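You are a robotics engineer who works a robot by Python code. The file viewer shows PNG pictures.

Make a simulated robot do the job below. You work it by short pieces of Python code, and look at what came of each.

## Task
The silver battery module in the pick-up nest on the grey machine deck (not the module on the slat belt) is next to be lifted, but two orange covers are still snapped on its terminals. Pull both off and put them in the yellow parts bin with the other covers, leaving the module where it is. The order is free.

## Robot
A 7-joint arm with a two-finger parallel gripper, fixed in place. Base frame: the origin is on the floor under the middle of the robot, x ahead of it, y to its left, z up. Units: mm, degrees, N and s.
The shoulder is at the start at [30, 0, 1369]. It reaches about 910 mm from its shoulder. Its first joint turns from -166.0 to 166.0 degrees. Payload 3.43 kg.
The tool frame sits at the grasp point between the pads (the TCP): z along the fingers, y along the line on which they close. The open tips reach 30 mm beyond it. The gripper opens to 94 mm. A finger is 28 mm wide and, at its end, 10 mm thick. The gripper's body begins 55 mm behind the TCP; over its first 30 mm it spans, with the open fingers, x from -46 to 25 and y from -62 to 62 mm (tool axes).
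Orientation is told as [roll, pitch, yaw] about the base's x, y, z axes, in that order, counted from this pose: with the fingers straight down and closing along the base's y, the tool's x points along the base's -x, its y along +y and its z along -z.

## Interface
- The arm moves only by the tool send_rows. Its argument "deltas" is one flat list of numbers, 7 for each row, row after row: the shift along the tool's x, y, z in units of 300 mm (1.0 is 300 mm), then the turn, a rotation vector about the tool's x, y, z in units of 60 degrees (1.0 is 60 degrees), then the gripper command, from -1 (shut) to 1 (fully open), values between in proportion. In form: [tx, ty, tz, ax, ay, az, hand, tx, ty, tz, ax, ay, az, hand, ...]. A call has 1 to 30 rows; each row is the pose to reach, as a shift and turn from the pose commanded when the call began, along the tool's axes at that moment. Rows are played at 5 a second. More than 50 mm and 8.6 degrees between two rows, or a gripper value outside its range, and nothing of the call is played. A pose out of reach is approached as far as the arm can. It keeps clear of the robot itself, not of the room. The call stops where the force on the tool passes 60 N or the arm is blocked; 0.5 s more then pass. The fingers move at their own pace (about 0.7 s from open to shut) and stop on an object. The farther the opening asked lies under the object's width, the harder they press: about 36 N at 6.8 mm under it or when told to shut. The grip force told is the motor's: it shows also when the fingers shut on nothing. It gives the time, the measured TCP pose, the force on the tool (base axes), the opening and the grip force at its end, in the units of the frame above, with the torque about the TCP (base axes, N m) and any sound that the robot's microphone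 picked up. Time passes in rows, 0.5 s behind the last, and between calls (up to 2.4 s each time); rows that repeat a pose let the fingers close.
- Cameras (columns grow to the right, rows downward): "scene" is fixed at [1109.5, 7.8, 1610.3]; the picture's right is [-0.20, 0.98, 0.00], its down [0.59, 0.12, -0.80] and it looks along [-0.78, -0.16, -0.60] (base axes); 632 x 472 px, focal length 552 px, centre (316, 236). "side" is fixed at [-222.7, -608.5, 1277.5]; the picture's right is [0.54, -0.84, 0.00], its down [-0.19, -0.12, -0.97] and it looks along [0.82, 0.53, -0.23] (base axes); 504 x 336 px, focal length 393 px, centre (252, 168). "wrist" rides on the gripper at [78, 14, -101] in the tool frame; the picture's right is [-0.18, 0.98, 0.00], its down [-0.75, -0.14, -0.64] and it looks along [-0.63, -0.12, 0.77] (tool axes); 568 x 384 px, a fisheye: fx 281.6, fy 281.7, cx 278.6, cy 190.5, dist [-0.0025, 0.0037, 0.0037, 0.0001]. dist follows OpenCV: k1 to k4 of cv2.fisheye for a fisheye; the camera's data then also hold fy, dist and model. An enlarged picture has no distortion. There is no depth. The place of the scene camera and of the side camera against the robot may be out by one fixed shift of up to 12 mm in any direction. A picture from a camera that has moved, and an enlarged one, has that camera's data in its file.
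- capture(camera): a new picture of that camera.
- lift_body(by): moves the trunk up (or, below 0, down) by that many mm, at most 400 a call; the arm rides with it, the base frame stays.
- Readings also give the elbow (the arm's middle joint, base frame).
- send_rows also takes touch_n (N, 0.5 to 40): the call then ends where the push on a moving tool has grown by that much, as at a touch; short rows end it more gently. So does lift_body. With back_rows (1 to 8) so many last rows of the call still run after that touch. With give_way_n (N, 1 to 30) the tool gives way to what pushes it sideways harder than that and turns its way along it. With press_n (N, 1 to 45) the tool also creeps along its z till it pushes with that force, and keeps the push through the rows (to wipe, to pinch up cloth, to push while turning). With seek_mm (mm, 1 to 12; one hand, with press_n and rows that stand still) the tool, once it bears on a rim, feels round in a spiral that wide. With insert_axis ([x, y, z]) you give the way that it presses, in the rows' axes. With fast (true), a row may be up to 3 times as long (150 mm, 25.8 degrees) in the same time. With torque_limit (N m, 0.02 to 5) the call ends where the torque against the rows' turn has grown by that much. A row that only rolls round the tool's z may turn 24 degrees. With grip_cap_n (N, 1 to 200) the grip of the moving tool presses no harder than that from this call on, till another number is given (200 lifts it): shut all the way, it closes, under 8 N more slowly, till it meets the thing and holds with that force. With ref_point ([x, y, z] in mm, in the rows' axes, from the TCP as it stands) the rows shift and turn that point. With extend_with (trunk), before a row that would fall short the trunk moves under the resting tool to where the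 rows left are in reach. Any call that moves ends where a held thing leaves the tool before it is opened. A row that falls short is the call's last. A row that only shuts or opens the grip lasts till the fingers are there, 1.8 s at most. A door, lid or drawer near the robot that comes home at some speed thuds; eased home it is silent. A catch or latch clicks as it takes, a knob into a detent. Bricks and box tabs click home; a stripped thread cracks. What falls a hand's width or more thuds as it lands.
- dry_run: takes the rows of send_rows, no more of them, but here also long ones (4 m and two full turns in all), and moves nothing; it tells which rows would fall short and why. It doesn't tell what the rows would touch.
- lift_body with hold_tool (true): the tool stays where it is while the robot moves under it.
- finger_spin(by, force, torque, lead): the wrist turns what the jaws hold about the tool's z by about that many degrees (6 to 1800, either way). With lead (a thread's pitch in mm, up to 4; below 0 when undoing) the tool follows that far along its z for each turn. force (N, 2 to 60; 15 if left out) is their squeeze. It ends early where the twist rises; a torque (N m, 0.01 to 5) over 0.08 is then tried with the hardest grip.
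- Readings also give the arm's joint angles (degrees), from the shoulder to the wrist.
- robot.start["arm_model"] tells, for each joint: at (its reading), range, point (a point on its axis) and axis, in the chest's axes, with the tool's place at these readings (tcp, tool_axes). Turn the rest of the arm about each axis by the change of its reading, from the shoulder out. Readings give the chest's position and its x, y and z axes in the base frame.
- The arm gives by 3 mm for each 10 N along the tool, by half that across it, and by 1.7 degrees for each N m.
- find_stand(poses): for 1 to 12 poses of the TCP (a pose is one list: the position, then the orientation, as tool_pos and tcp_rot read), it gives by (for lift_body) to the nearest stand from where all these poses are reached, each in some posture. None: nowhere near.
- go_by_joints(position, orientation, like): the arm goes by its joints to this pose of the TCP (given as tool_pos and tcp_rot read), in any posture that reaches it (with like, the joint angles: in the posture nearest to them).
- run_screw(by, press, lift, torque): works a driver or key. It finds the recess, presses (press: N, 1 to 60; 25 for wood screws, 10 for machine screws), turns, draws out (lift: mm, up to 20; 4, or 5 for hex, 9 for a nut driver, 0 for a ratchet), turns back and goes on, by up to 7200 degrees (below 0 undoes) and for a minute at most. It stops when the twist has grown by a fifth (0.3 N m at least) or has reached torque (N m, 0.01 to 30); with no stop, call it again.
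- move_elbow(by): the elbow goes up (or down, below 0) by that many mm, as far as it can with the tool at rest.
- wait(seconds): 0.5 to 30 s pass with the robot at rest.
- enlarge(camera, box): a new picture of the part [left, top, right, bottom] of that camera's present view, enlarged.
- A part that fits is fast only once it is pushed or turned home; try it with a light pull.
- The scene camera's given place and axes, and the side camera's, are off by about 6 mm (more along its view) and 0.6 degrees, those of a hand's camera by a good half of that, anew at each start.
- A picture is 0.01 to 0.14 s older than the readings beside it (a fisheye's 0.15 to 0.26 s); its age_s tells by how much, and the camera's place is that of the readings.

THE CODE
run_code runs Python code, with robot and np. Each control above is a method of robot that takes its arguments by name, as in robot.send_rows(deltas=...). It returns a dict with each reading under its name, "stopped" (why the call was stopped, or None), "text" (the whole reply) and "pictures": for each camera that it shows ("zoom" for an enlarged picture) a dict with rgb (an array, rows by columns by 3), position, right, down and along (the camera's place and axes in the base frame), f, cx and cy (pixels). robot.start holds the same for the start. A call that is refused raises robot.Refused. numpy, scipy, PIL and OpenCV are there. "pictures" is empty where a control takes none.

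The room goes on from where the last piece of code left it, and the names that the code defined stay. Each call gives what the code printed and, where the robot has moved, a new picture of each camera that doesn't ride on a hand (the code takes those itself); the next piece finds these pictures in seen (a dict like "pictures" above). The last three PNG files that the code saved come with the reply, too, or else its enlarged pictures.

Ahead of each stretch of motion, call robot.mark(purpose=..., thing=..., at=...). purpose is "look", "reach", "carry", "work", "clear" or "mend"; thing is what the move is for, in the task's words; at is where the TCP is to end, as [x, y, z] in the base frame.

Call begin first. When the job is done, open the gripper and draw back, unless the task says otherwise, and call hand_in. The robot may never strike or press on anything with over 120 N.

Request:
begin()

```text
The code runs in /workdir/runs/start0.
time: 0.0
tool_pos: [360.6, 167.3, 1315.7]
tcp_rot: [0.0, 0.0, 0.0]
force: [-0.7, 0.3, 0.3]
wrist_torque: [-0.02, 0.01, 0.03]
finger_gap: 93.9
finger_force: 0.0
joint angles: [-24.9, 9.7, 2.3, 123.1, -0.5, 47.3, 27.5]
elbow: [119.8, 42.2, 1720.1]
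trunk travel left (down, up): [-378.0, 212.0]
chest position: [-0.9, 0.7, 1368.4]
chest axes: [[1.0, 0.0004, -0.0002], [-0.0004, 1.0, -0.0001], [0.0002, 0.0001, 1.0]]
at 0 s; pictures: scene, side
```

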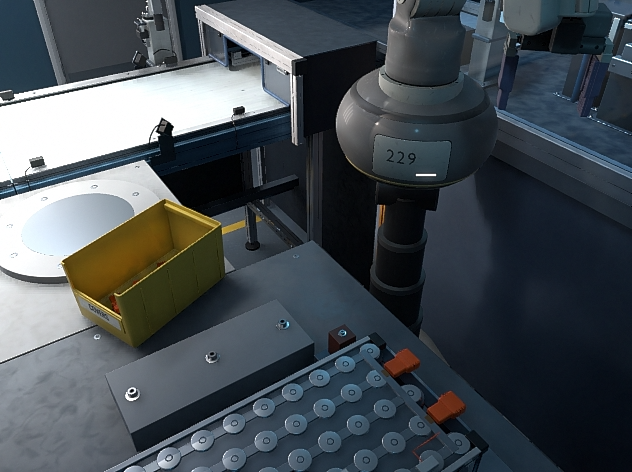

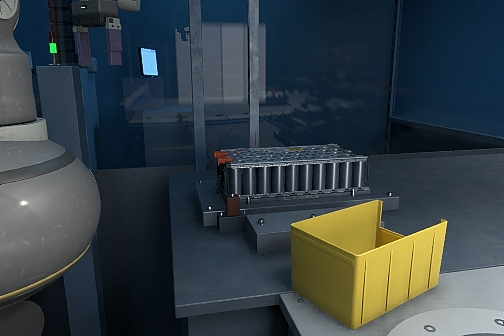

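```python
print(robot.start.keys())
print(robot.start['arm_model'])
from PIL import Image
def save(p,name): Image.fromarray(p['rgb']).save(name)
def info(p): return {k:v for k,v in p.items() if k!='rgb'}
zs=robot.enlarge(camera='scene',box=[360,325,500,445])['pictures']['zoom']; save(zs,'a.png'); print(info(zs), zs['rgb'].shape)
zd=robot.enlarge(camera='side',box=[195,130,275,190])['pictures']['zoom']; save(zd,'b.png'); print(info(zd))
w0=robot.capture(camera='wrist')['pictures']['wrist']; save(w0,'c.png'); print(info(w0))
```

```text
dict_keys(['stopped', 'text', 'time', 'tool_pos', 'tcp_rot', 'force', 'wrist_torque', 'finger_gap', 'finger_force', 'joint angles', 'elbow', 'trunk travel left (down, up)', 'chest position', 'chest axes', 'pictures', 'arm_model'])
{'at': [-24.91, 9.67, 2.26, 123.05, -0.52, 47.29, 27.47], 'range': [[-164.0, 164.0], [-84.0, 118.0], [-147.0, 147.0], [2.0, 147.0], [-164.0, 164.0], [-115.0, 115.0], [-172.0, 172.0]], 'point': [[29.8, -0.1, -165.4], [29.8, -0.1, 0.2], [46.4, 7.6, 107.9], [118.1, 42.6, 352.8], [210.9, 90.5, 307.4], [359.9, 167.9, 152.5], [359.9, 168.0, 82.5]], 'axis': [[0.0002, 0.0001, -1.0], [-0.4211, 0.907, 0.0], [0.1522, 0.0707, 0.9858], [-0.4561, 0.8899, 0.0066], [0.6519, 0.3391, -0.6783], [-0.4615, 0.8871, 0.0], [0.0001, 0.0001, -1.0]], 'slides': [False, False, False, False, False, False, False], 'tcp': [359.9, 168.0, -52.5], 'tool_axes': [[-1.0, -0.0002, -0.0001], [-0.0002, 1.0, 0.0001], [0.0001, 0.0001, -1.0]]}
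{'position': array([1109.5,    7.8, 1610.3]), 'right': array([-0.2023,  0.9793,  0.    ]), 'down': array([ 0.5868,  0.1212, -0.8006]), 'along': array([-0.7841, -0.1619, -0.5992]), 'f': 2170.0, 'cx': -132.4, 'cy': -350.1, 'age_s': 0.026} (472, 632, 3)
{'position': array([-222.7, -608.5, 1277.5]), 'right': array([ 0.5421, -0.8403,  0.    ]), 'down': array([-0.1929, -0.1244, -0.9733]), 'along': array([ 0.8179,  0.5276, -0.2295]), 'f': 2202.0, 'cx': 347.2, 'cy': 212.8, 'age_s': 0.027}
{'position': array([ 283.3,  183. , 1416.4]), 'right': array([ 1.827e-01,  9.831e-01, -8.000e-04]), 'down': array([ 0.7537, -0.1395,  0.6422]), 'along': array([ 0.6312, -0.118 , -0.7665]), 'f': 281.6, 'cx': 278.6, 'cy': 190.5, 'fy': 281.7, 'dist': array([-0.0025,  0.0037,  0.0037,  0.0001]), 'model': 'fisheye', 'age_s': 0.188}
at 0 s; pictures: a.png, b.png, c.png
```

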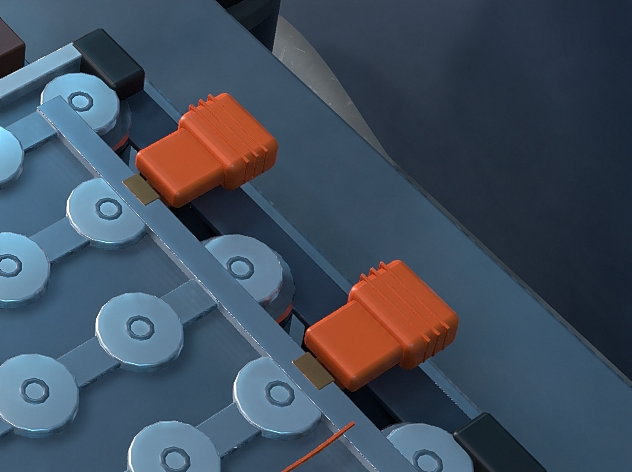

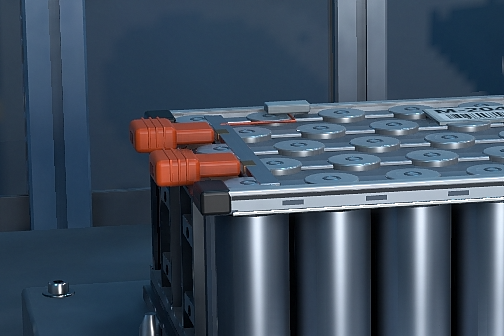

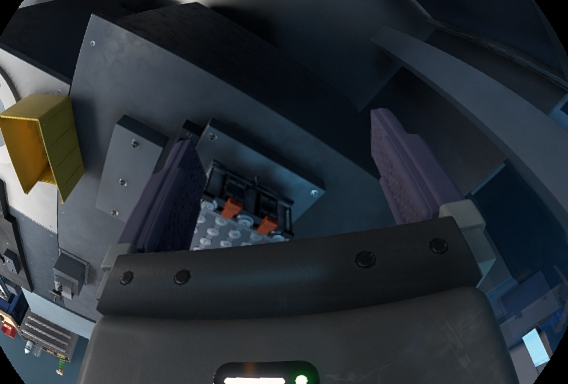

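```python
zs=robot.enlarge(camera='scene',box=[372,340,477,430])['pictures']['zoom']; save(zs,'a.png'); print(info(zs), zs['rgb'].shape)
zd=robot.enlarge(camera='side',box=[205,140,250,175])['pictures']['zoom']; save(zd,'b.png'); print(info(zd), zd['rgb'].shape)
zw=robot.enlarge(camera='wrist',box=[205,180,295,245])['pictures']['zoom']; save(zw,'c.png'); print(info(zw), zw['rgb'].shape)
```

```text
{'position': array([1109.5,    7.8, 1610.3]), 'right': array([-0.2023,  0.9793,  0.    ]), 'down': array([ 0.5868,  0.1212, -0.8006]), 'along': array([-0.7841, -0.1619, -0.5992]), 'f': 2893.3, 'cx': -253.0, 'cy': -545.4, 'age_s': 0.026} (472, 632, 3)
{'position': array([-222.7, -608.5, 1277.5]), 'right': array([ 0.5421, -0.8403,  0.    ]), 'down': array([-0.1929, -0.1244, -0.9733]), 'along': array([ 0.8179,  0.5276, -0.2295]), 'f': 3774.9, 'cx': 487.2, 'cy': 268.8, 'age_s': 0.027} (336, 504, 3)
{'position': array([ 283.3,  183. , 1416.4]), 'right': array([ 1.827e-01,  9.831e-01, -8.000e-04]), 'down': array([ 0.7537, -0.1395,  0.6422]), 'along': array([ 0.6312, -0.118 , -0.7665]), 'f': 1721.6, 'cx': 466.0, 'cy': 143.7, 'age_s': 0.188} (568, 568, 3)
at 0 s; pictures: a.png, b.png, c.png
```

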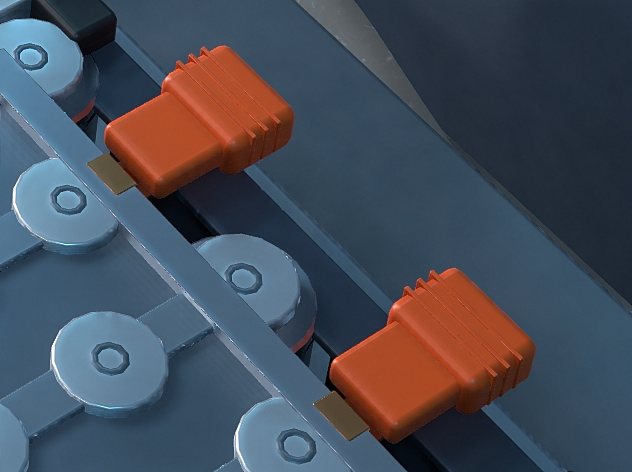

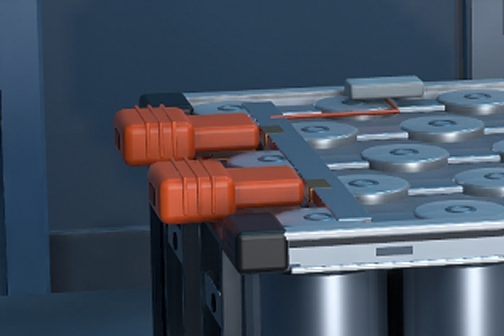

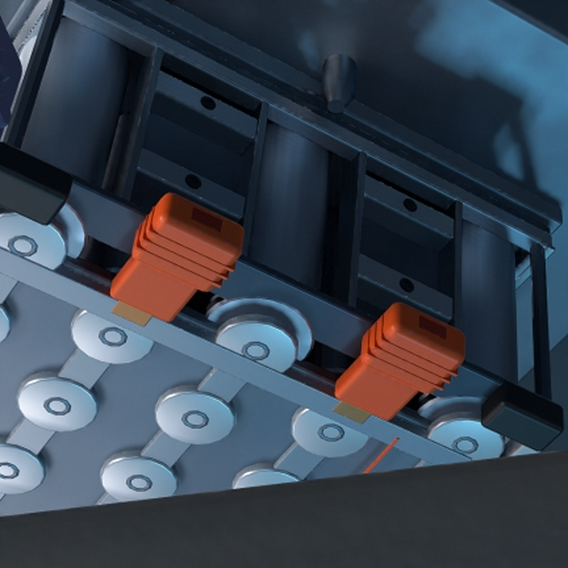

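```python
def ray(p,uv):
    d=np.array(p['along'])+np.array(p['right'])*(uv[0]-p['cx'])/p['f']+np.array(p['down'])*(uv[1]-p['cy'])/p.get('fy',p['f'])
    return np.array(p['position'],float),d/np.linalg.norm(d)
def tri(*obs):
    A=np.zeros((3,3));b=np.zeros(3);rs=[ray(*o) for o in obs]
    for o,d in rs:
        M=np.eye(3)-np.outer(d,d);A+=M;b+=M@o
    x=np.linalg.solve(A,b)
    return x.round(1),[round(float(np.linalg.norm(np.cross(x-o,d))),1) for o,d in rs]
def onz(p,uv,z):
    o,d=ray(p,uv);return o+d*(z-o[2])/d[2]
def proj(p,X):
    v=np.array(X)-p['position'];return np.array([p['cx']+p['f']*(v@p['right'])/(v@p['along']),p['cy']+p['f']*(v@p['down'])/(v@p['along'])])
np.set_printoptions(suppress=True,precision=2)
for n,s,d,w in [('tabA',(112,174),(317,183),(131,314)),('tabB',(342,415),(273,129),(351,412)),('gripA',(229,93),(190,168),(190,235)),('gripB',(464,324),(153,113),(414,344))]:
    print(n,tri((zs,s),(zd,d)),tri((zs,s),(zw,w)),tri((zd,d),(zw,w)),tri((zs,s),(zd,d),(zw,w)))
for s,w in [((243,277),(256,350)),((68,199),(113,337)),((110,357),(195,419)),((296,445),(331,432)),((31,57),(23,246))]:
    print(tri((zs,s),(zw,w)))
zb=robot.enlarge(camera='scene',box=[40,185,250,355])['pictures']['zoom']; save(zb,'a.png'); print(info(zb))
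zb2=robot.enlarge(camera='side',box=[270,190,470,336])['pictures']['zoom']; save(zb2,'b.png'); print(info(zb2))
zm=robot.enlarge(camera='scene',box=[240,290,500,472])['pictures']['zoom']; save(zm,'c.png'); print(info(zm))
```

```text
tabA (array([ 642.7,    4.5, 1051.8]), [3.1, 3.1]) (array([ 639.5,    6.4, 1042.7]), [4.6, 4.6]) (array([ 639.7,   10.1, 1049. ]), [5.1, 5.1]) (array([ 640.5,    7. , 1048. ]), [5.1, 4.9, 6.6])
tabB (array([ 699.9,   61.7, 1051.9]), [3.0, 3.0]) (array([ 696.2,   63.9, 1042.3]), [3.8, 3.8]) (array([ 695.6,   66.3, 1049.5]), [5.2, 5.2]) (array([ 697.2,   64. , 1048. ]), [4.6, 5.3, 6.2])
gripA (array([ 616.5,   30.1, 1057.6]), [3.1, 3.1]) (array([ 609.2,   33.5, 1044.1]), [5.5, 5.5]) (array([ 610.7,   36.6, 1053.5]), [8.2, 8.2]) (array([ 611.9,   33.3, 1051.9]), [5.6, 7.8, 9.7])
gripB (array([ 674. ,   87.6, 1058. ]), [3.4, 3.4]) (array([ 666.7,   90.8, 1043.9]), [4.0, 4.0]) (array([ 665.9,   92.2, 1054.8]), [7.8, 7.8]) (array([ 669. ,   90.2, 1052.2]), [5.0, 8.1, 8.7])
(array([ 662.7,   40. , 1041.9]), [4.6, 4.6])
(array([ 649. ,   -3. , 1042.1]), [5.0, 5.0])
(array([ 691.5,   11.5, 1041.5]), [4.7, 4.7])
(array([ 705.7,   54.5, 1041.4]), [4.2, 4.2])
(array([ 606.4,  -17.4, 1042.3]), [5.2, 5.2])
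{'position': array([1109.5,    7.8, 1610.3]), 'right': array([-0.2 ,  0.98,  0.  ]), 'down': array([ 0.59,  0.12, -0.8 ]), 'along': array([-0.78, -0.16, -0.6 ]), 'f': 1531.7, 'cx': 790.8, 'cy': 141.6, 'age_s': 0.026}
{'position': array([-222.7, -608.5, 1277.5]), 'right': array([ 0.54, -0.84,  0.  ]), 'down': array([-0.19, -0.12, -0.97]), 'along': array([ 0.82,  0.53, -0.23]), 'f': 904.9, 'cx': -19.6, 'cy': -50.6, 'age_s': 0.027}
{'position': array([1109.5,    7.8, 1610.3]), 'right': array([-0.2 ,  0.98,  0.  ]), 'down': array([ 0.59,  0.12, -0.8 ]), 'along': array([-0.78, -0.16, -0.6 ]), 'f': 1341.0, 'cx': 184.7, 'cy': -101.7, 'age_s': 0.026}
at 0 s; pictures: a.png, b.png, c.png
```

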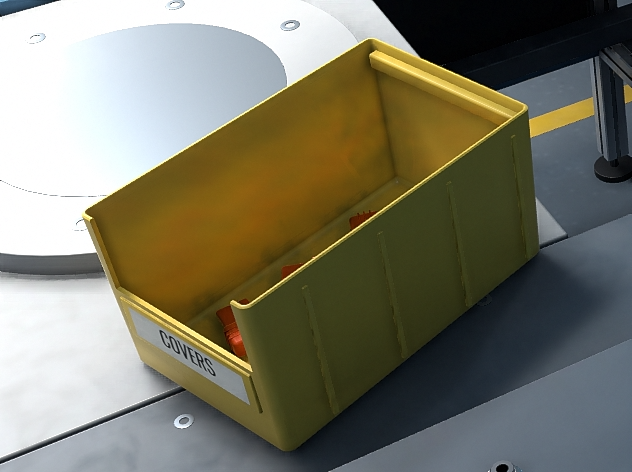

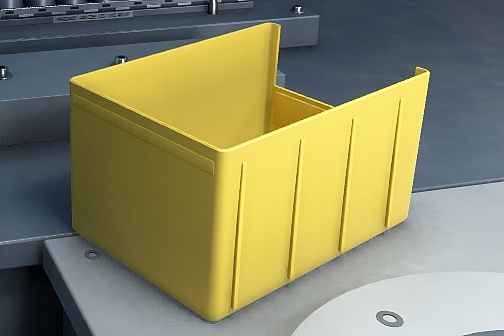

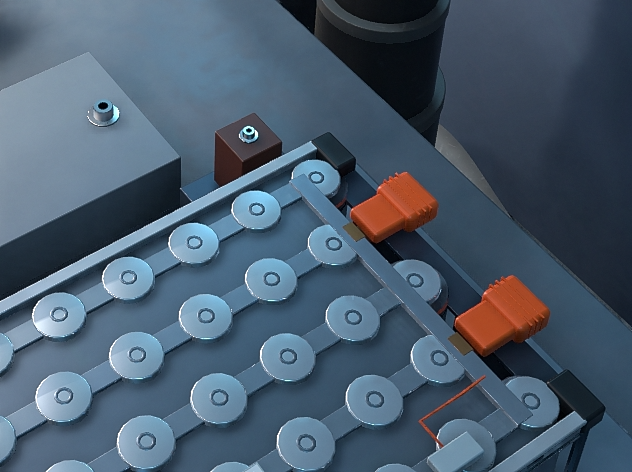

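```python
C=[]
for s,d in [((370,40),(220,152)),((527,107),(70,80)),((85,214),(428,70)),((240,306),(277,24))]:
    r=tri((zb,s),(zb2,d));print(r);C.append(r[0])
print('centre',np.mean(C,0))
print('bottom',tri((zb,(537,252)),(zb2,(74,230))))
for uv in [(362,218),(292,270),(232,325)]: print(onz(zb,uv,950))
# cover geometry from scene
u=np.array([-1,1,0])/2**.5; v=np.array([1,1,0])/2**.5
tA=onz(zs,(112,174),1048);tB=onz(zs,(342,415),1048);print(tA,tB,np.degrees(np.arctan2(*(tB-tA)[[1,0]])))
for nm,uv,z in [('sleeve l',(106,128),1054),('sleeve r',(156,178),1054),('grip in l',(165,80),1057),('grip in r',(231,146),1057),('grip out l',(225,44),1057),('grip out r',(294,110),1057),('frame edge',(210,180),1036),('frame edge',(380,310),1036),('blk',(117,14),1048),('blk',(80,38),1048)]:
    X=onz(zs,uv,z)-tA;print(nm,round(X@u,1),round(X@v,1))
a=onz(zm,(59,314),1045);b=onz(zm,(315,177),1045);print(np.degrees(np.arctan2(*(b-a)[[1,0]])))
a=onz(zm,(146,440),1045);b=onz(zm,(415,279),1045);print(np.degrees(np.arctan2(*(b-a)[[1,0]])))
print(robot.find_stand(poses=[[612,33,1065,0,0,-45],[669,90,1065,0,0,-45],[570,75,1065,0,0,-45],[450,-280,1080,0,0,-45],[450,-280,1000,0,0,-45]]))
```

```text
(array([ 291.3, -456.6, 1028.3]), [3.2, 3.2])
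(array([ 345.3, -323.9, 1028.7]), [2.2, 2.2])
(array([ 506.6, -543.6, 1030.9]), [0.8, 0.8])
(array([ 560.5, -415.7, 1030.2]), [0.6, 0.6])
centre [ 425.93 -434.95 1029.53]
bottom (array([ 348.4, -328.8,  905.3]), [2.1, 2.1])
[ 388.18 -436.45  950.  ]
[ 446.51 -458.6   950.  ]
[ 501.47 -471.62  950.  ]
[ 641.98    2.01 1048.  ] [ 699.34   59.63 1048.  ] 45.1256073226558
sleeve l 4.2 -8.2
sleeve r 4.6 10.3
grip in l 24.2 -10.2
grip in r 24.2 14.6
grip out l 44.4 -10.9
grip out r 44.5 14.5
frame edge 26.1 7.7
frame edge 34.5 59.4
blk 33.8 -39.6
blk 20.8 -38.4
135.2146744115475
135.04039149114928
{'stopped': None, 'text': 'by: -100.0', 'by': -100.0, 'pictures': {}}
at 0 s; pictures: scene, side
```

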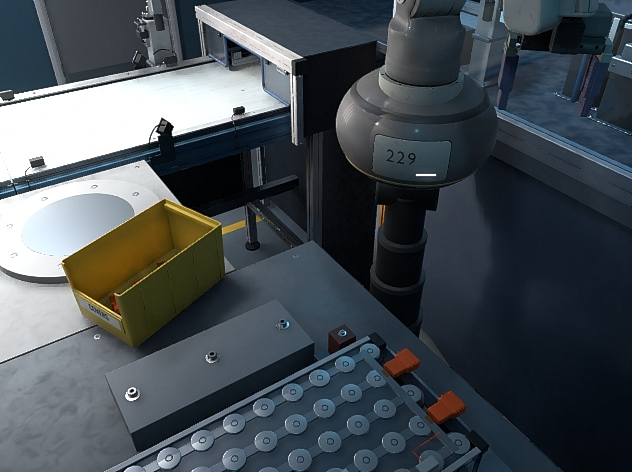

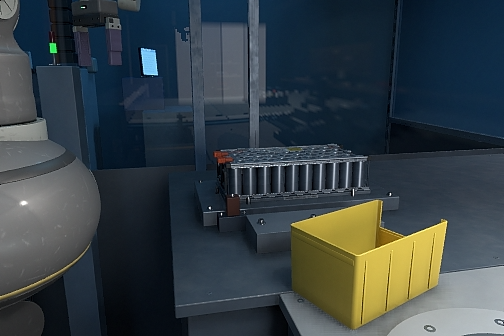

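```python
from scipy.spatial.transform import Rotation as Rot
from scipy.interpolate import CubicSpline, BSpline
R0=np.diag([-1.,1,-1])
def RR(rpy): return Rot.from_euler('xyz',rpy,degrees=True).as_matrix()@R0
S={'p':np.array(robot.start['tool_pos'],float),'r':np.array(robot.start['tcp_rot'],float),'g':94.}
def gc(mm): return float(np.clip(mm/47-1,-1,1))
def mkrows(poses):
    Rc=RR(S['r']);out=[]
    for q in poses:
        t=Rc.T@(np.array(q[:3])-S['p'])/300
        a=Rot.from_matrix(Rc.T@RR(q[3:6])).as_rotvec(degrees=True)/60
        out+=[*t,*a,gc(q[6])]
    return [float(x) for x in out]
def path(ctrl,step=44,turn=7.5,nmin=3):
    # smooth curve (quadratic B-spline) from the commanded pose through control poses, eased in and out
    P=np.array([[*S['p'],*S['r'],S['g']]]+[list(c) for c in ctrl],float)
    k=min(2,len(P)-1);kn=np.r_[[0]*k,np.linspace(0,1,len(P)-k+1),[1]*k]
    D=BSpline(kn,P,k)(np.linspace(0,1,2001))
    dd=np.diff(D,axis=0)
    c=np.maximum(np.linalg.norm(dd[:,:3],axis=1)/step,np.linalg.norm(dd[:,3:6],axis=1)/turn)+1e-9
    s=np.r_[0,np.cumsum(c)]
    for n in range(nmin,61):
        i=np.arange(n)+.5;w=np.minimum(1,np.minimum(i,n-i)/3.0);w=np.sin(w*np.pi/2)
        st=w/w.sum()*s[-1]
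        if st.max()<=1:break
    ss=np.cumsum(st)
    return np.array([[np.interp(x,s,D[:,j]) for j in range(7)] for x in ss])
def show(r):
    print({k:r.get(k) for k in ['stopped','time','tool_pos','tcp_rot','force','wrist_torque','finger_gap','finger_force','joint angles']})
    for l in r['text'].splitlines():
        if 'sound' in l or 'short' in l: print(l)
def play(poses,**kw):
    r=robot.send_rows(deltas=mkrows(poses),**kw)
    q=poses[-1]
    if r['stopped']: S.update(p=np.array(r['tool_pos'],float),r=np.array(r['tcp_rot'],float),g=q[6])
    else: S.update(p=np.array(q[:3],float),r=np.array(q[3:6],float),g=q[6])
    print(r['text']);return r
print(robot.find_stand(poses=[[612,33,1065,0,0,-45],[672,90,1065,0,0,-45],[672,90,1130,0,0,-45],[570,75,1065,0,0,-45],[426,-435,1110,0,0,-112],[426,-435,965,0,0,-112]])['text'])
for q in [[612,33,1065,0,0,-45],[672,90,1065,0,0,-45],[672,90,1130,0,0,-45],[426,-435,965,0,0,-112]]: print(q,robot.find_stand(poses=[q])['text'])
print(robot.dry_run(deltas=mkrows([[612,33,1130,0,0,-45,50],[612,33,1065,0,0,-45,50],[575,70,1065,0,0,-45,50],[560,70,1130,0,0,-45,50],[426,-435,1110,0,0,-112,50],[426,-435,965,0,0,-112,50],[426,-435,1110,0,0,-112,50],[672,90,1130,0,0,-45,50],[672,90,1060,0,0,-45,50],[632,130,1060,0,0,-45,50]]))['text'])
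```

```text
by: -100.0
[612, 33, 1065, 0, 0, -45] by: -100.0
[672, 90, 1065, 0, 0, -45] by: -100.0
[672, 90, 1130, 0, 0, -45] by: 0.0
[426, -435, 965, 0, 0, -112] by: -200.0
every row is in reach
at 0 s; pictures: scene, side
```

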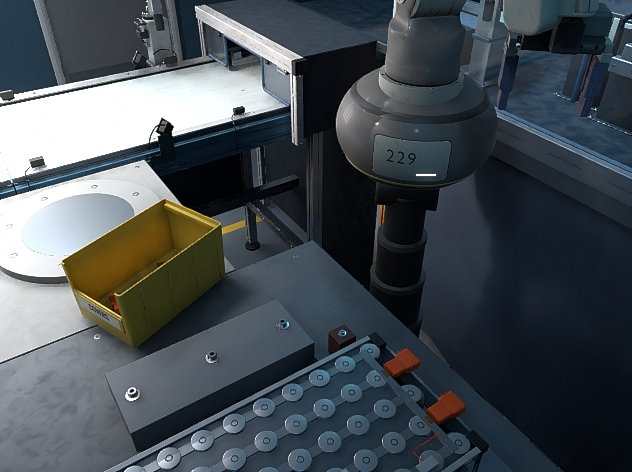

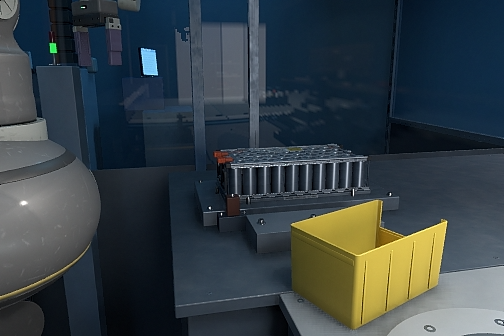

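```python
robot.mark(purpose='reach',thing='first orange cover',at=[612,33,1068])
P=path([[560,62,1215,0,0,-42,58],[610,34,1122,0,0,-45,52]]);print(len(P))
r=play(P)
w1=robot.capture(camera='wrist')['pictures']['wrist']; save(w1,'c.png'); print(info(w1))
```

```text
11
time: 2.9
tool_pos: [610.3, 33.9, 1120.8]
tcp_rot: [0.1, 0.2, -45.0]
force: [-0.2, 0.1, -0.7]
wrist_torque: [0.0, 0.01, 0.0]
finger_gap: 51.9
finger_force: 0.1
joint angles: [-8.5, 55.9, -8.3, 80.7, 10.1, 44.2, 41.4]
elbow: [351.2, 42.4, 1541.5]
joints allow a turn about the tool's z of: [160.0, -260.0]
trunk travel left (down, up): [-378.0, 212.0]
chest position: [-0.7, 0.5, 1368.4]
chest axes: [[1.0, 0.0, -0.0003], [0.0, 1.0, 0.0001], [0.0003, -0.0001, 1.0]]
{'position': array([ 565.6,   98.8, 1223.4]), 'right': array([0.82, 0.57, 0.  ]), 'down': array([ 0.44, -0.63,  0.64]), 'along': array([ 0.36, -0.53, -0.77]), 'f': 281.6, 'cx': 278.6, 'cy': 190.5, 'fy': 281.7, 'dist': array([-0.,  0.,  0.,  0.]), 'model': 'fisheye', 'age_s': 0.188}
at 3 s; pictures: scene, side, c.png
```

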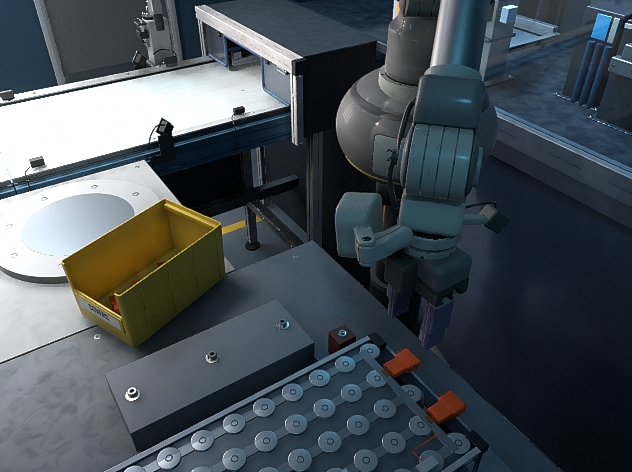

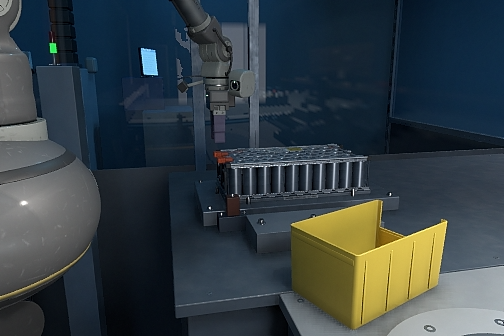

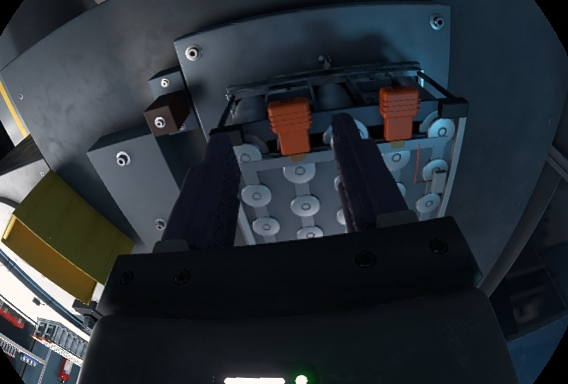

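```python
zs1=robot.enlarge(camera='scene',box=[345,280,485,390])['pictures']['zoom']; save(zs1,'a.png')
zd1=robot.enlarge(camera='side',box=[185,115,269,175])['pictures']['zoom']; save(zd1,'b.png')
zw1=robot.enlarge(camera='wrist',box=[205,60,365,220])['pictures']['zoom']; save(zw1,'c.png'); print(info(zw1))
```

```text
{'position': array([ 565.6,   98.8, 1223.4]), 'right': array([0.82, 0.57, 0.  ]), 'down': array([ 0.44, -0.63,  0.64]), 'along': array([ 0.36, -0.53, -0.77]), 'f': 898.9, 'cx': 259.7, 'cy': 467.7, 'age_s': 0.188}
at 3 s; pictures: a.png, b.png, c.png
```

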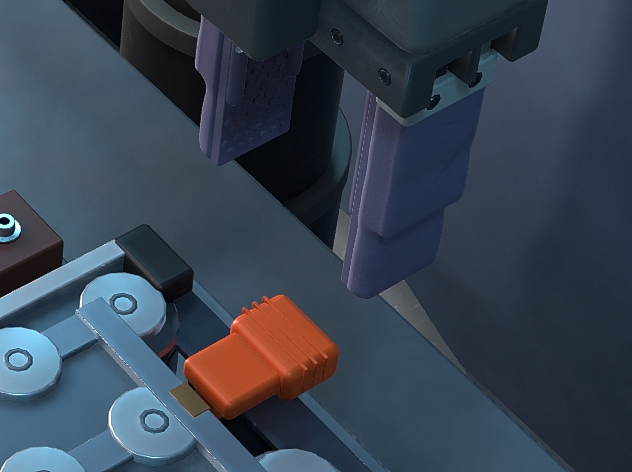

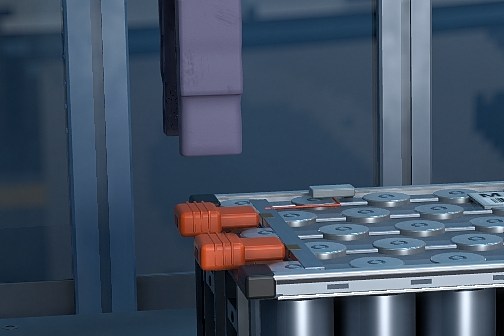

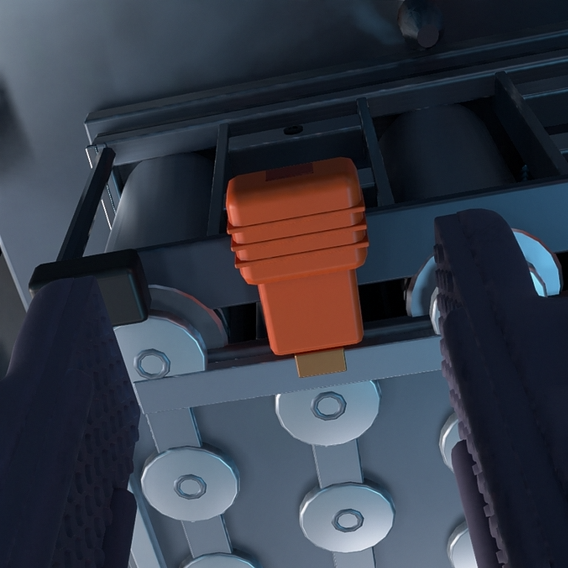

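```python
T=np.array(r['tool_pos']);Rm=RR(r['tcp_rot'])
def tp(x,y,z): return T+Rm@np.array([x,y,z])
es=[]
for X,uv in [(tp(-14,-26,30),(219,166)),(tp(14,-26,30),(290,131)),(tp(-14,36,30),(363,301)),(tp(14,36,30),(437,262))]:
    e=np.array(uv)-proj(zs1,X);es.append(e);print('scene',e)
ed=[]
for X,uv in [(tp(14,-36,30),(182,156)),(tp(-14,-36,30),(243,154)),(tp(14,36,30),(163,134))]:
    e=np.array(uv)-proj(zd1,X);ed.append(e);print('side',e)
for X in [tp(14,-26,30),tp(14,26,30),tp(14,36,30),tp(14,-36,30)]: print('wrist',proj(zw1,X))
ES=np.mean(es,0)/zs1['f'];ED=np.mean(ed,0)/zd1['f']
def cor(p,E):
    q=dict(p);q['cx']=p['cx']+E[0]*p['f'];q['cy']=p['cy']+E[1]*p['f'];return q
cs,cd=cor(zs,ES),cor(zd,ED)
for n,s,d,w,wa in [('tabA',(112,174),(317,183),(131,314),(321,362)),('gripA',(229,93),(190,168),(190,235),(299,236))]:
    print(n,'sd',tri((cs,s),(cd,d)),'ww',tri((zw,w),(zw1,wa)),'sw',tri((cs,s),(zw1,wa)),'all',tri((cs,s),(cd,d),(zw1,wa)))
print('B',tri((cs,(342,415)),(cd,(273,129))),tri((cs,(464,324)),(cd,(153,113))))
for s,w,wa in [((68,199),(113,337),(329,405)),((31,57),(23,246),(151,363))]:
    print(tri((cs,s),(zw1,wa)),tri((zw,w),(zw1,wa)))
```

```text
scene [ -7.99 -38.09]
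scene [ -7.98 -35.94]
scene [ -5.53 -37.16]
scene [ -4.31 -34.33]
side [ -7.3  -33.23]
side [ -5.84 -33.14]
side [ -8.43 -29.21]
wrist [ 87.94 278.13]
wrist [407.67 223.37]
wrist [472.38 212.29]
wrist [ 29.49 288.14]
tabA sd (array([ 645.3,    5.4, 1036.2]), [0.2, 0.2]) ww (array([ 647. ,    7.3, 1035.1]), [0.4, 0.4]) sw (array([ 646.3,    6.3, 1036.4]), [1.2, 1.2]) all (array([ 646.2,    6.2, 1036.2]), [1.2, 0.2, 1.2])
gripA sd (array([ 619.4,   31.4, 1042.3]), [0.2, 0.2]) ww (array([ 625.4,   30.1, 1026.7]), [2.2, 2.2]) sw (array([ 620.4,   32.3, 1042.6]), [1.2, 1.2]) all (array([ 620.3,   32.3, 1042.3]), [1.2, 0.2, 1.2])
B (array([ 702.1,   62.7, 1035.7]), [0.4, 0.4]) (array([ 676.4,   89. , 1042.1]), [0.0, 0.0])
(array([ 655.9,   -3.3, 1036.2]), [1.4, 1.4]) (array([ 656.8,   -2.1, 1034.5]), [0.6, 0.6])
(array([ 612.3,  -18.1, 1035. ]), [0.8, 0.8]) (array([ 612.1,  -15.8, 1036.2]), [0.7, 0.7])
at 3 s; pictures: none, as the robot has not moved
```

```python
tA=np.array([646.2,6.2,1036.2])
def uvz(X): X=np.array(X);return np.array([(X-tA)@u,(X-tA)@v,X[2]])
for nm,uv,z in [('out l',(228,201),1041.5),('out r',(358,180),1041.5),('in l',(243,283),1041),('in r',(364,263),1041),('rib l',(229,229),1040),('rib r',(366,207),1040),('rib3 l',(236,266),1040),('rib3 r',(368,244),1040),('sleeve l',(272,354),1040),('sleeve r',(362,342),1040),('tab',(321,362),1036),('blk',(137,270),1036),('blk',(145,321),1036)]:
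    print(nm,uvz(onz(zw1,uv,z)))
print('rail outer edge / inner edge for heights')
for z in [1010,1015,1020,1025,1030]:
    print(z,uvz(onz(zw1,(400,207),z)),uvz(onz(cs,(330,270),z)),uvz(onz(zw,(300,277),z)),'|',uvz(onz(zw1,(385,281),z)),uvz(onz(cs,(180,207),z)))
def onv(p,uv,vv):
    o,d=ray(p,uv);return o+d*(vv-(o-tA)@v)/(d@v)
for nm,uv,vv in [('grip bottom',(195,222),-11),('grip top',(195,177),-11),('grip out',(161,200),-11),('grip in',(236,197),-11),('sleeve in',(304,190),-9),('blk top',(262,234),-70),('blk bot',(262,272),-70),('blk out',(240,250),-70)]:
    print(nm,uvz(onv(cd,uv,vv)))
z=robot.enlarge(camera='scene',box=[320,170,520,360])['pictures']['zoom']; save(z,'a.png');zh=z
z=robot.enlarge(camera='side',box=[160,50,280,150])['pictures']['zoom']; save(z,'b.png');zh2=z
zw1b=robot.enlarge(camera='wrist',box=[350,70,460,180])['pictures']['zoom']; save(zw1b,'c.png')
```

```text
out l [  47.38  -12.25 1041.5 ]
out r [  46.9    15.23 1041.5 ]
in l [  27.72  -12.93 1041.  ]
in r [  27.64   14.4  1041.  ]
rib l [  40.52  -13.5  1040.  ]
rib r [  40.07   16.29 1040.  ]
rib3 l [  31.62  -13.76 1040.  ]
rib3 r [  31.51   15.8  1040.  ]
sleeve l [   7.4    -9.88 1040.  ]
sleeve r [   6.79   11.71 1040.  ]
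tab [   0.4    1.2 1036. ]
blk [  32.8   -36.73 1036.  ]
blk [  19.53  -38.44 1036.  ]
rail outer edge / inner edge for heights
1010 [  25.05   25.87 1010.  ] [  41.22   36.21 1010.  ] [  22.55   48.18 1010.  ] | [   5.37   20.26 1010.  ] [  22.57    1.14 1010.  ]
1015 [  27.33   25.46 1015.  ] [  38.16   38.64 1015.  ] [  26.97   45.97 1015.  ] | [   8.11   19.99 1015.  ] [  19.66    3.87 1015.  ]
1020 [  29.61   25.06 1020.  ] [  35.09   41.08 1020.  ] [  31.39   43.75 1020.  ] | [  10.85   19.71 1020.  ] [  16.75    6.6  1020.  ]
1025 [  31.89   24.65 1025.  ] [  32.03   43.52 1025.  ] [  35.8    41.54 1025.  ] | [  13.6    19.44 1025.  ] [  13.84    9.33 1025.  ]
1030 [  34.18   24.24 1030.  ] [  28.97   45.95 1030.  ] [  40.22   39.33 1030.  ] | [  16.34   19.16 1030.  ] [  10.94   12.06 1030.  ]
grip bottom [  37.23  -11.   1028.86]
grip top [  37.01  -11.   1041.98]
grip out [  46.83  -11.   1035.76]
grip in [  25.36  -11.   1035.59]
sleeve in [   5.39   -9.   1036.22]
blk top [  27.21  -70.   1038.76]
blk bot [  27.35  -70.   1028.21]
blk out [  33.26  -70.   1034.63]
at 3 s; pictures: a.png, b.png, c.png
```

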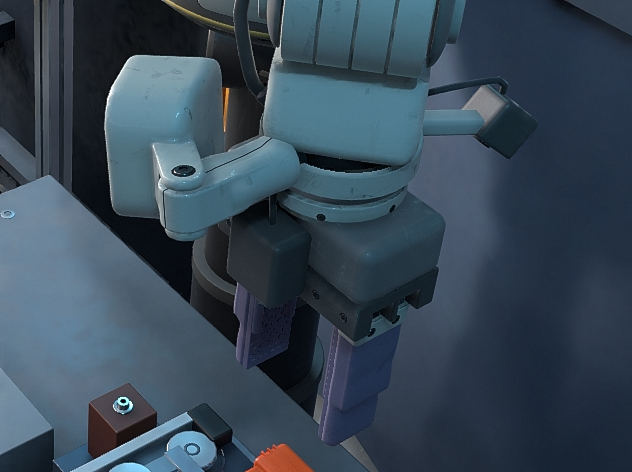

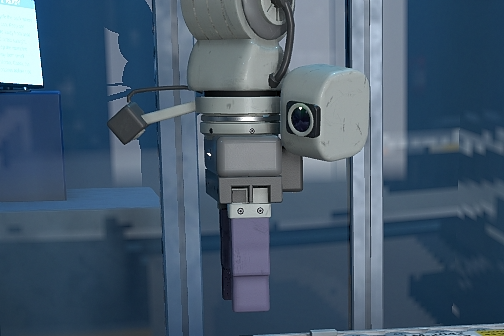

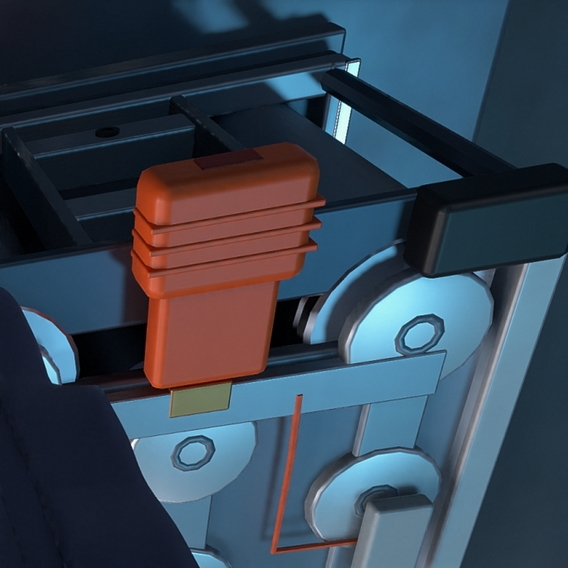

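```python
print(uvz(onz(cs,(243,277),1036)), uvz(onz(zw1,(530,232),1028)), uvz(onz(zw1,(410,290),1028)))
gA=tA+41*u+0.9*v; gA[2]=1060.2
print(gA)
robot.mark(purpose='reach',thing='first orange cover',at=gA.round(1).tolist())
P=path([[gA[0],gA[1],1100,0,0,-45,42],[*gA,0,0,-45,42]],step=20);P[:,6]=42;print(len(P))
r=play(P)
za=robot.enlarge(camera='scene',box=[350,310,455,390])['pictures']['zoom']; save(za,'a.png')
zb_=robot.enlarge(camera='side',box=[195,135,255,175])['pictures']['zoom']; save(zb_,'b.png')
zw2=robot.enlarge(camera='wrist',box=[205,80,365,240])['pictures']['zoom']; save(zw2,'c.png')
```

```text
[   6.74   39.05 1036.  ] [  21.68   53.53 1028.  ] [  11.72   25.   1028.  ]
[ 617.85   35.83 1060.2 ]
6
time: 4.6
tool_pos: [618.3, 36.9, 1068.0]
tcp_rot: [-0.4, -0.4, -45.0]
force: [-2.2, 1.1, 19.2]
wrist_torque: [-0.43, 0.29, -0.05]
finger_gap: 42.2
finger_force: 1.0
joint angles: [-8.7, 63.3, -8.3, 76.0, 10.4, 41.7, 42.1]
elbow: [370.8, 44.3, 1498.0]
joints allow a turn about the tool's z of: [160.0, -260.0]
trunk travel left (down, up): [-378.0, 212.0]
chest position: [-1.4, 0.4, 1368.7]
chest axes: [[1.0, 0.0002, 0.0011], [-0.0002, 1.0, -0.0001], [-0.0011, 0.0001, 1.0]]
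at 5 s; pictures: scene, side, a.png, b.png, c.png
```

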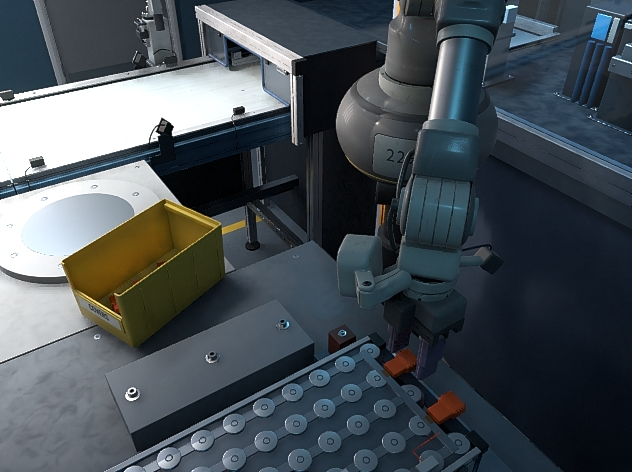

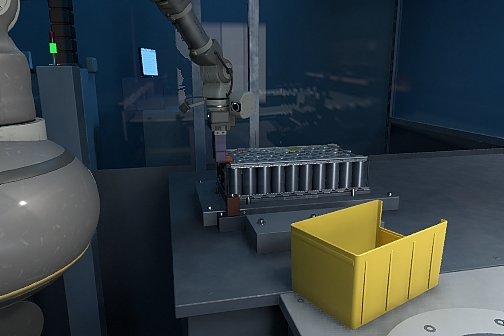

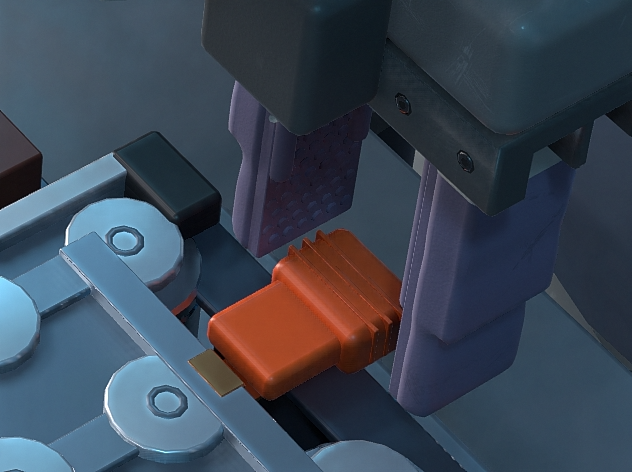

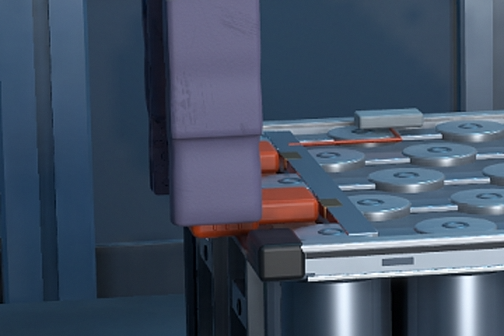

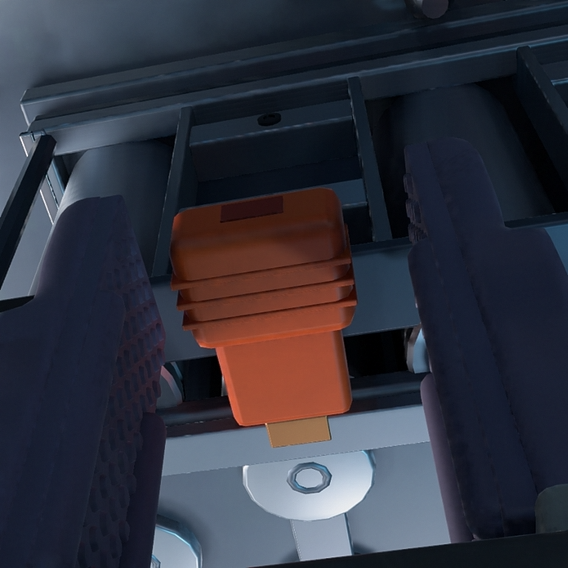

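```python
gA=tA+49*u+0.9*v; gA[2]=1052
robot.mark(purpose='mend',thing='first orange cover',at=gA.round(1).tolist())
p0=S['p'].copy()
def Q(uu,vv,z,g,t=tA): 
    X=t+uu*u+vv*v;return [X[0],X[1],z,0,0,-45,g]
r=play(np.array([Q(41,.9,1068,42),Q(43,.9,1072,42),Q(49,.9,1072,42)]))
r=play(np.array([Q(49,.9,z,42) for z in [1068,1064,1060,1056,1052]]),touch_n=5)
za=robot.enlarge(camera='scene',box=[350,310,455,390])['pictures']['zoom']; save(za,'a.png')
zb_=robot.enlarge(camera='side',box=[195,135,255,175])['pictures']['zoom']; save(zb_,'b.png')
zw2=robot.enlarge(camera='wrist',box=[205,80,365,240])['pictures']['zoom']; save(zw2,'c.png')
```

```text
time: 5.7
tool_pos: [611.6, 42.0, 1071.5]
tcp_rot: [-0.1, 0.0, -44.9]
force: [-0.1, 0.9, -0.1]
wrist_torque: [-0.02, -0.03, 0.01]
finger_gap: 42.0
finger_force: 0.0
joint angles: [-9.1, 61.8, -7.9, 78.3, 10.7, 40.7, 42.1]
elbow: [365.1, 49.6, 1506.1]
joints allow a turn about the tool's z of: [160.0, -260.0]
trunk travel left (down, up): [-378.0, 212.0]
chest position: [0.9, -0.2, 1368.4]
chest axes: [[1.0, 0.0, -0.0003], [0.0, 1.0, 0.0], [0.0003, 0.0, 1.0]]
time: 7.4
tool_pos: [611.1, 41.6, 1051.5]
tcp_rot: [-0.1, 0.0, -44.9]
force: [0.3, -0.2, 0.1]
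wrist_torque: [-0.03, -0.02, 0.0]
finger_gap: 42.0
finger_force: 0.0
joint angles: [-8.9, 64.2, -7.6, 77.2, 10.9, 39.3, 42.0]
elbow: [371.0, 49.7, 1493.2]
joints allow a turn about the tool's z of: [160.0, -260.0]
trunk travel left (down, up): [-378.0, 212.0]
chest position: [0.8, 0.0, 1368.4]
chest axes: [[1.0, 0.0, -0.0003], [0.0, 1.0, -0.0001], [0.0003, 0.0001, 1.0]]
at 7 s; pictures: scene, side, a.png, b.png, c.png
```

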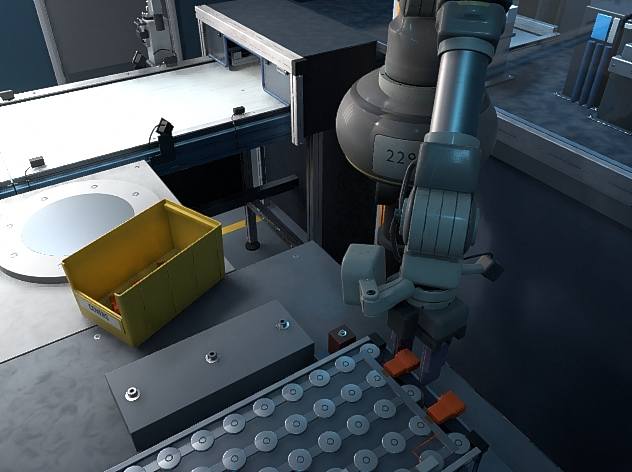

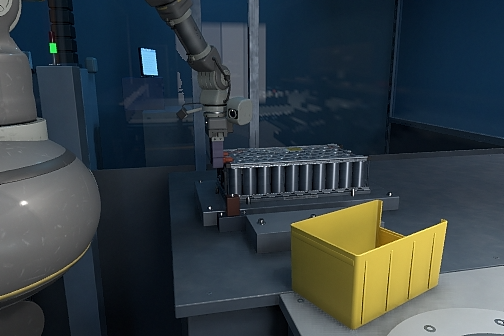

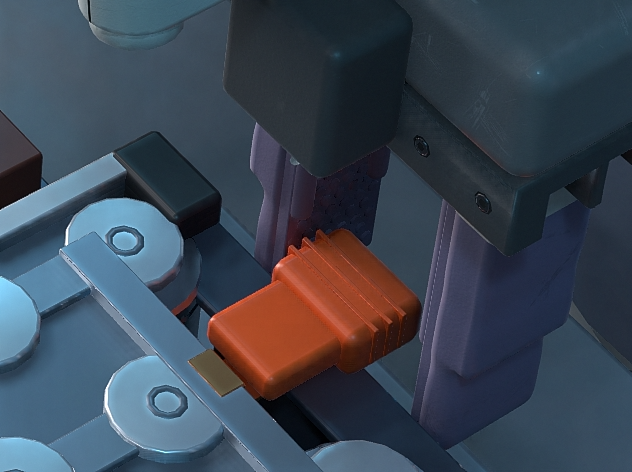

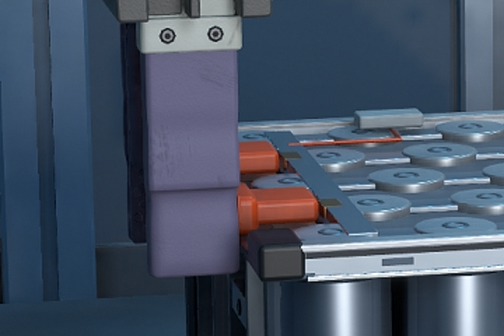

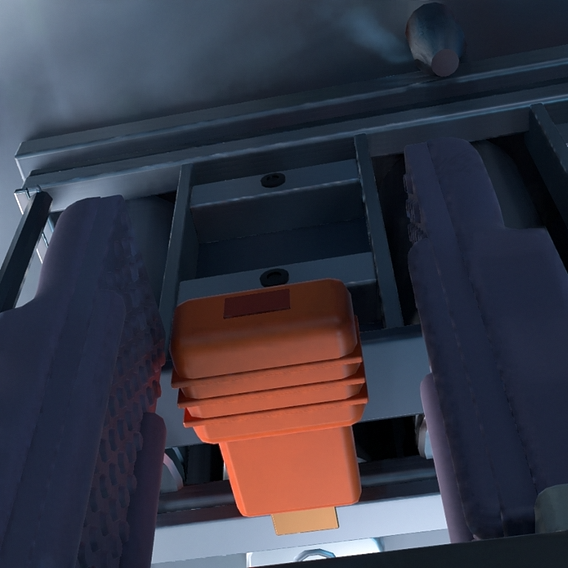

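```python
robot.mark(purpose='reach',thing='first orange cover',at=gA.round(1).tolist())
r=play(np.array([Q(49,.9,1052,0)]))
zw2=robot.enlarge(camera='wrist',box=[205,80,365,240])['pictures']['zoom']; save(zw2,'c.png')
za=robot.enlarge(camera='scene',box=[350,310,455,390])['pictures']['zoom']; save(za,'a.png')
```

```text
time: 8.2
tool_pos: [610.5, 39.8, 1052.2]
tcp_rot: [-0.4, 0.0, -45.2]
force: [-3.7, -4.0, -0.3]
mean force: [-2.41, -1.53, 0.21]
wrist_torque: [-0.06, 0.3, 0.03]
finger_gap: 27.1
finger_force: 36.1
joint angles: [-8.9, 64.2, -7.9, 77.3, 10.7, 39.6, 42.1]
elbow: [371.0, 49.7, 1493.2]
joints allow a turn about the tool's z of: [160.0, -260.0]
trunk travel left (down, up): [-378.0, 212.0]
chest position: [-0.6, 0.5, 1368.8]
chest axes: [[1.0, -0.0004, 0.0], [0.0004, 1.0, 0.0002], [0.0, -0.0002, 1.0]]
at 8 s; pictures: scene, side, c.png, a.png
```

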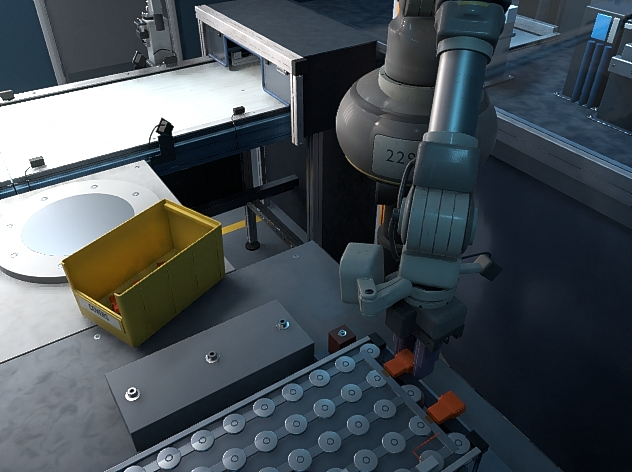

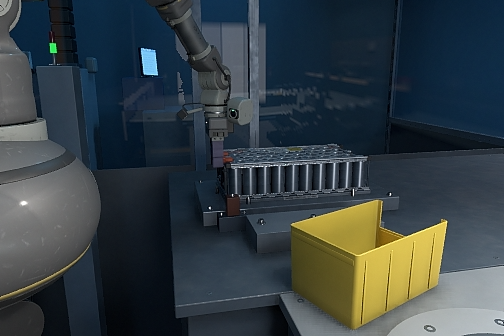

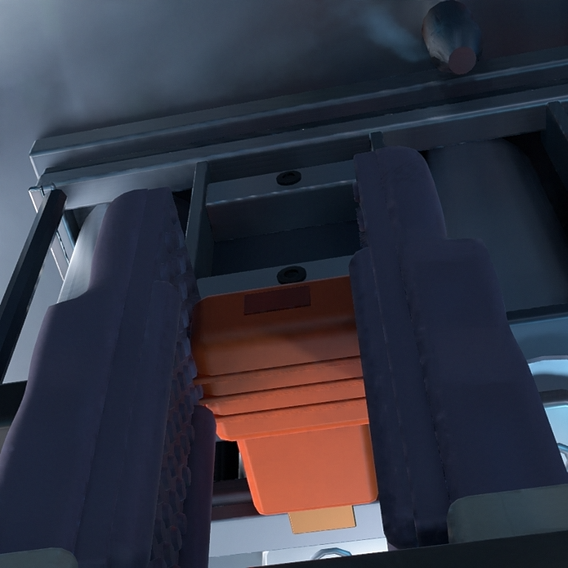

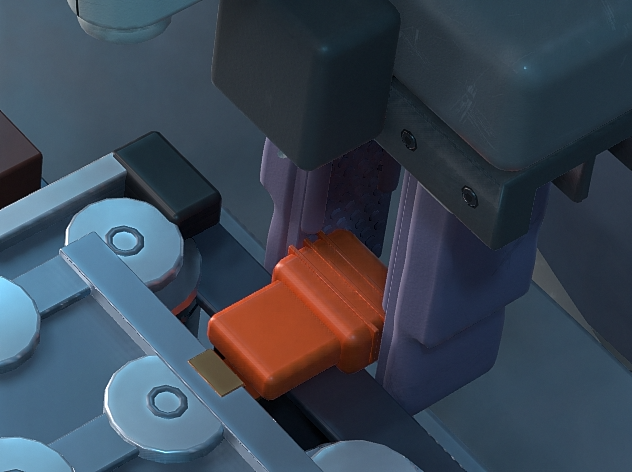

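```python
robot.mark(purpose='work',thing='first orange cover',at=[round(x,1) for x in Q(95,-1,1052,0)[:3]])
r=play(np.array([Q(49+d,-1,1052.3,0) for d in [2,5,8,12,17,24,33,41,46]]))
zw2=robot.enlarge(camera='wrist',box=[205,80,365,240])['pictures']['zoom']; save(zw2,'c.png')
za=robot.enlarge(camera='scene',box=[350,310,455,390])['pictures']['zoom']; save(za,'a.png')
zb_=robot.enlarge(camera='side',box=[185,135,245,175])['pictures']['zoom']; save(zb_,'b.png')
```

```text
time: 10.6
tool_pos: [577.2, 73.1, 1052.4]
tcp_rot: [0.1, -0.2, -45.0]
force: [0.6, -0.1, -0.3]
wrist_torque: [0.01, 0.02, 0.02]
finger_gap: 27.1
finger_force: 35.8
joint angles: [-12.6, 60.5, -7.5, 86.2, 11.6, 33.9, 44.3]
elbow: [356.6, 68.5, 1514.4]
joints allow a turn about the tool's z of: [160.0, -270.0]
trunk travel left (down, up): [-378.0, 212.0]
chest position: [-0.2, 0.9, 1368.8]
chest axes: [[1.0, 0.0, -0.0002], [0.0, 1.0, 0.0], [0.0002, 0.0, 1.0]]
heard: pop
at 11 s; pictures: scene, side, c.png, a.png, b.png
```

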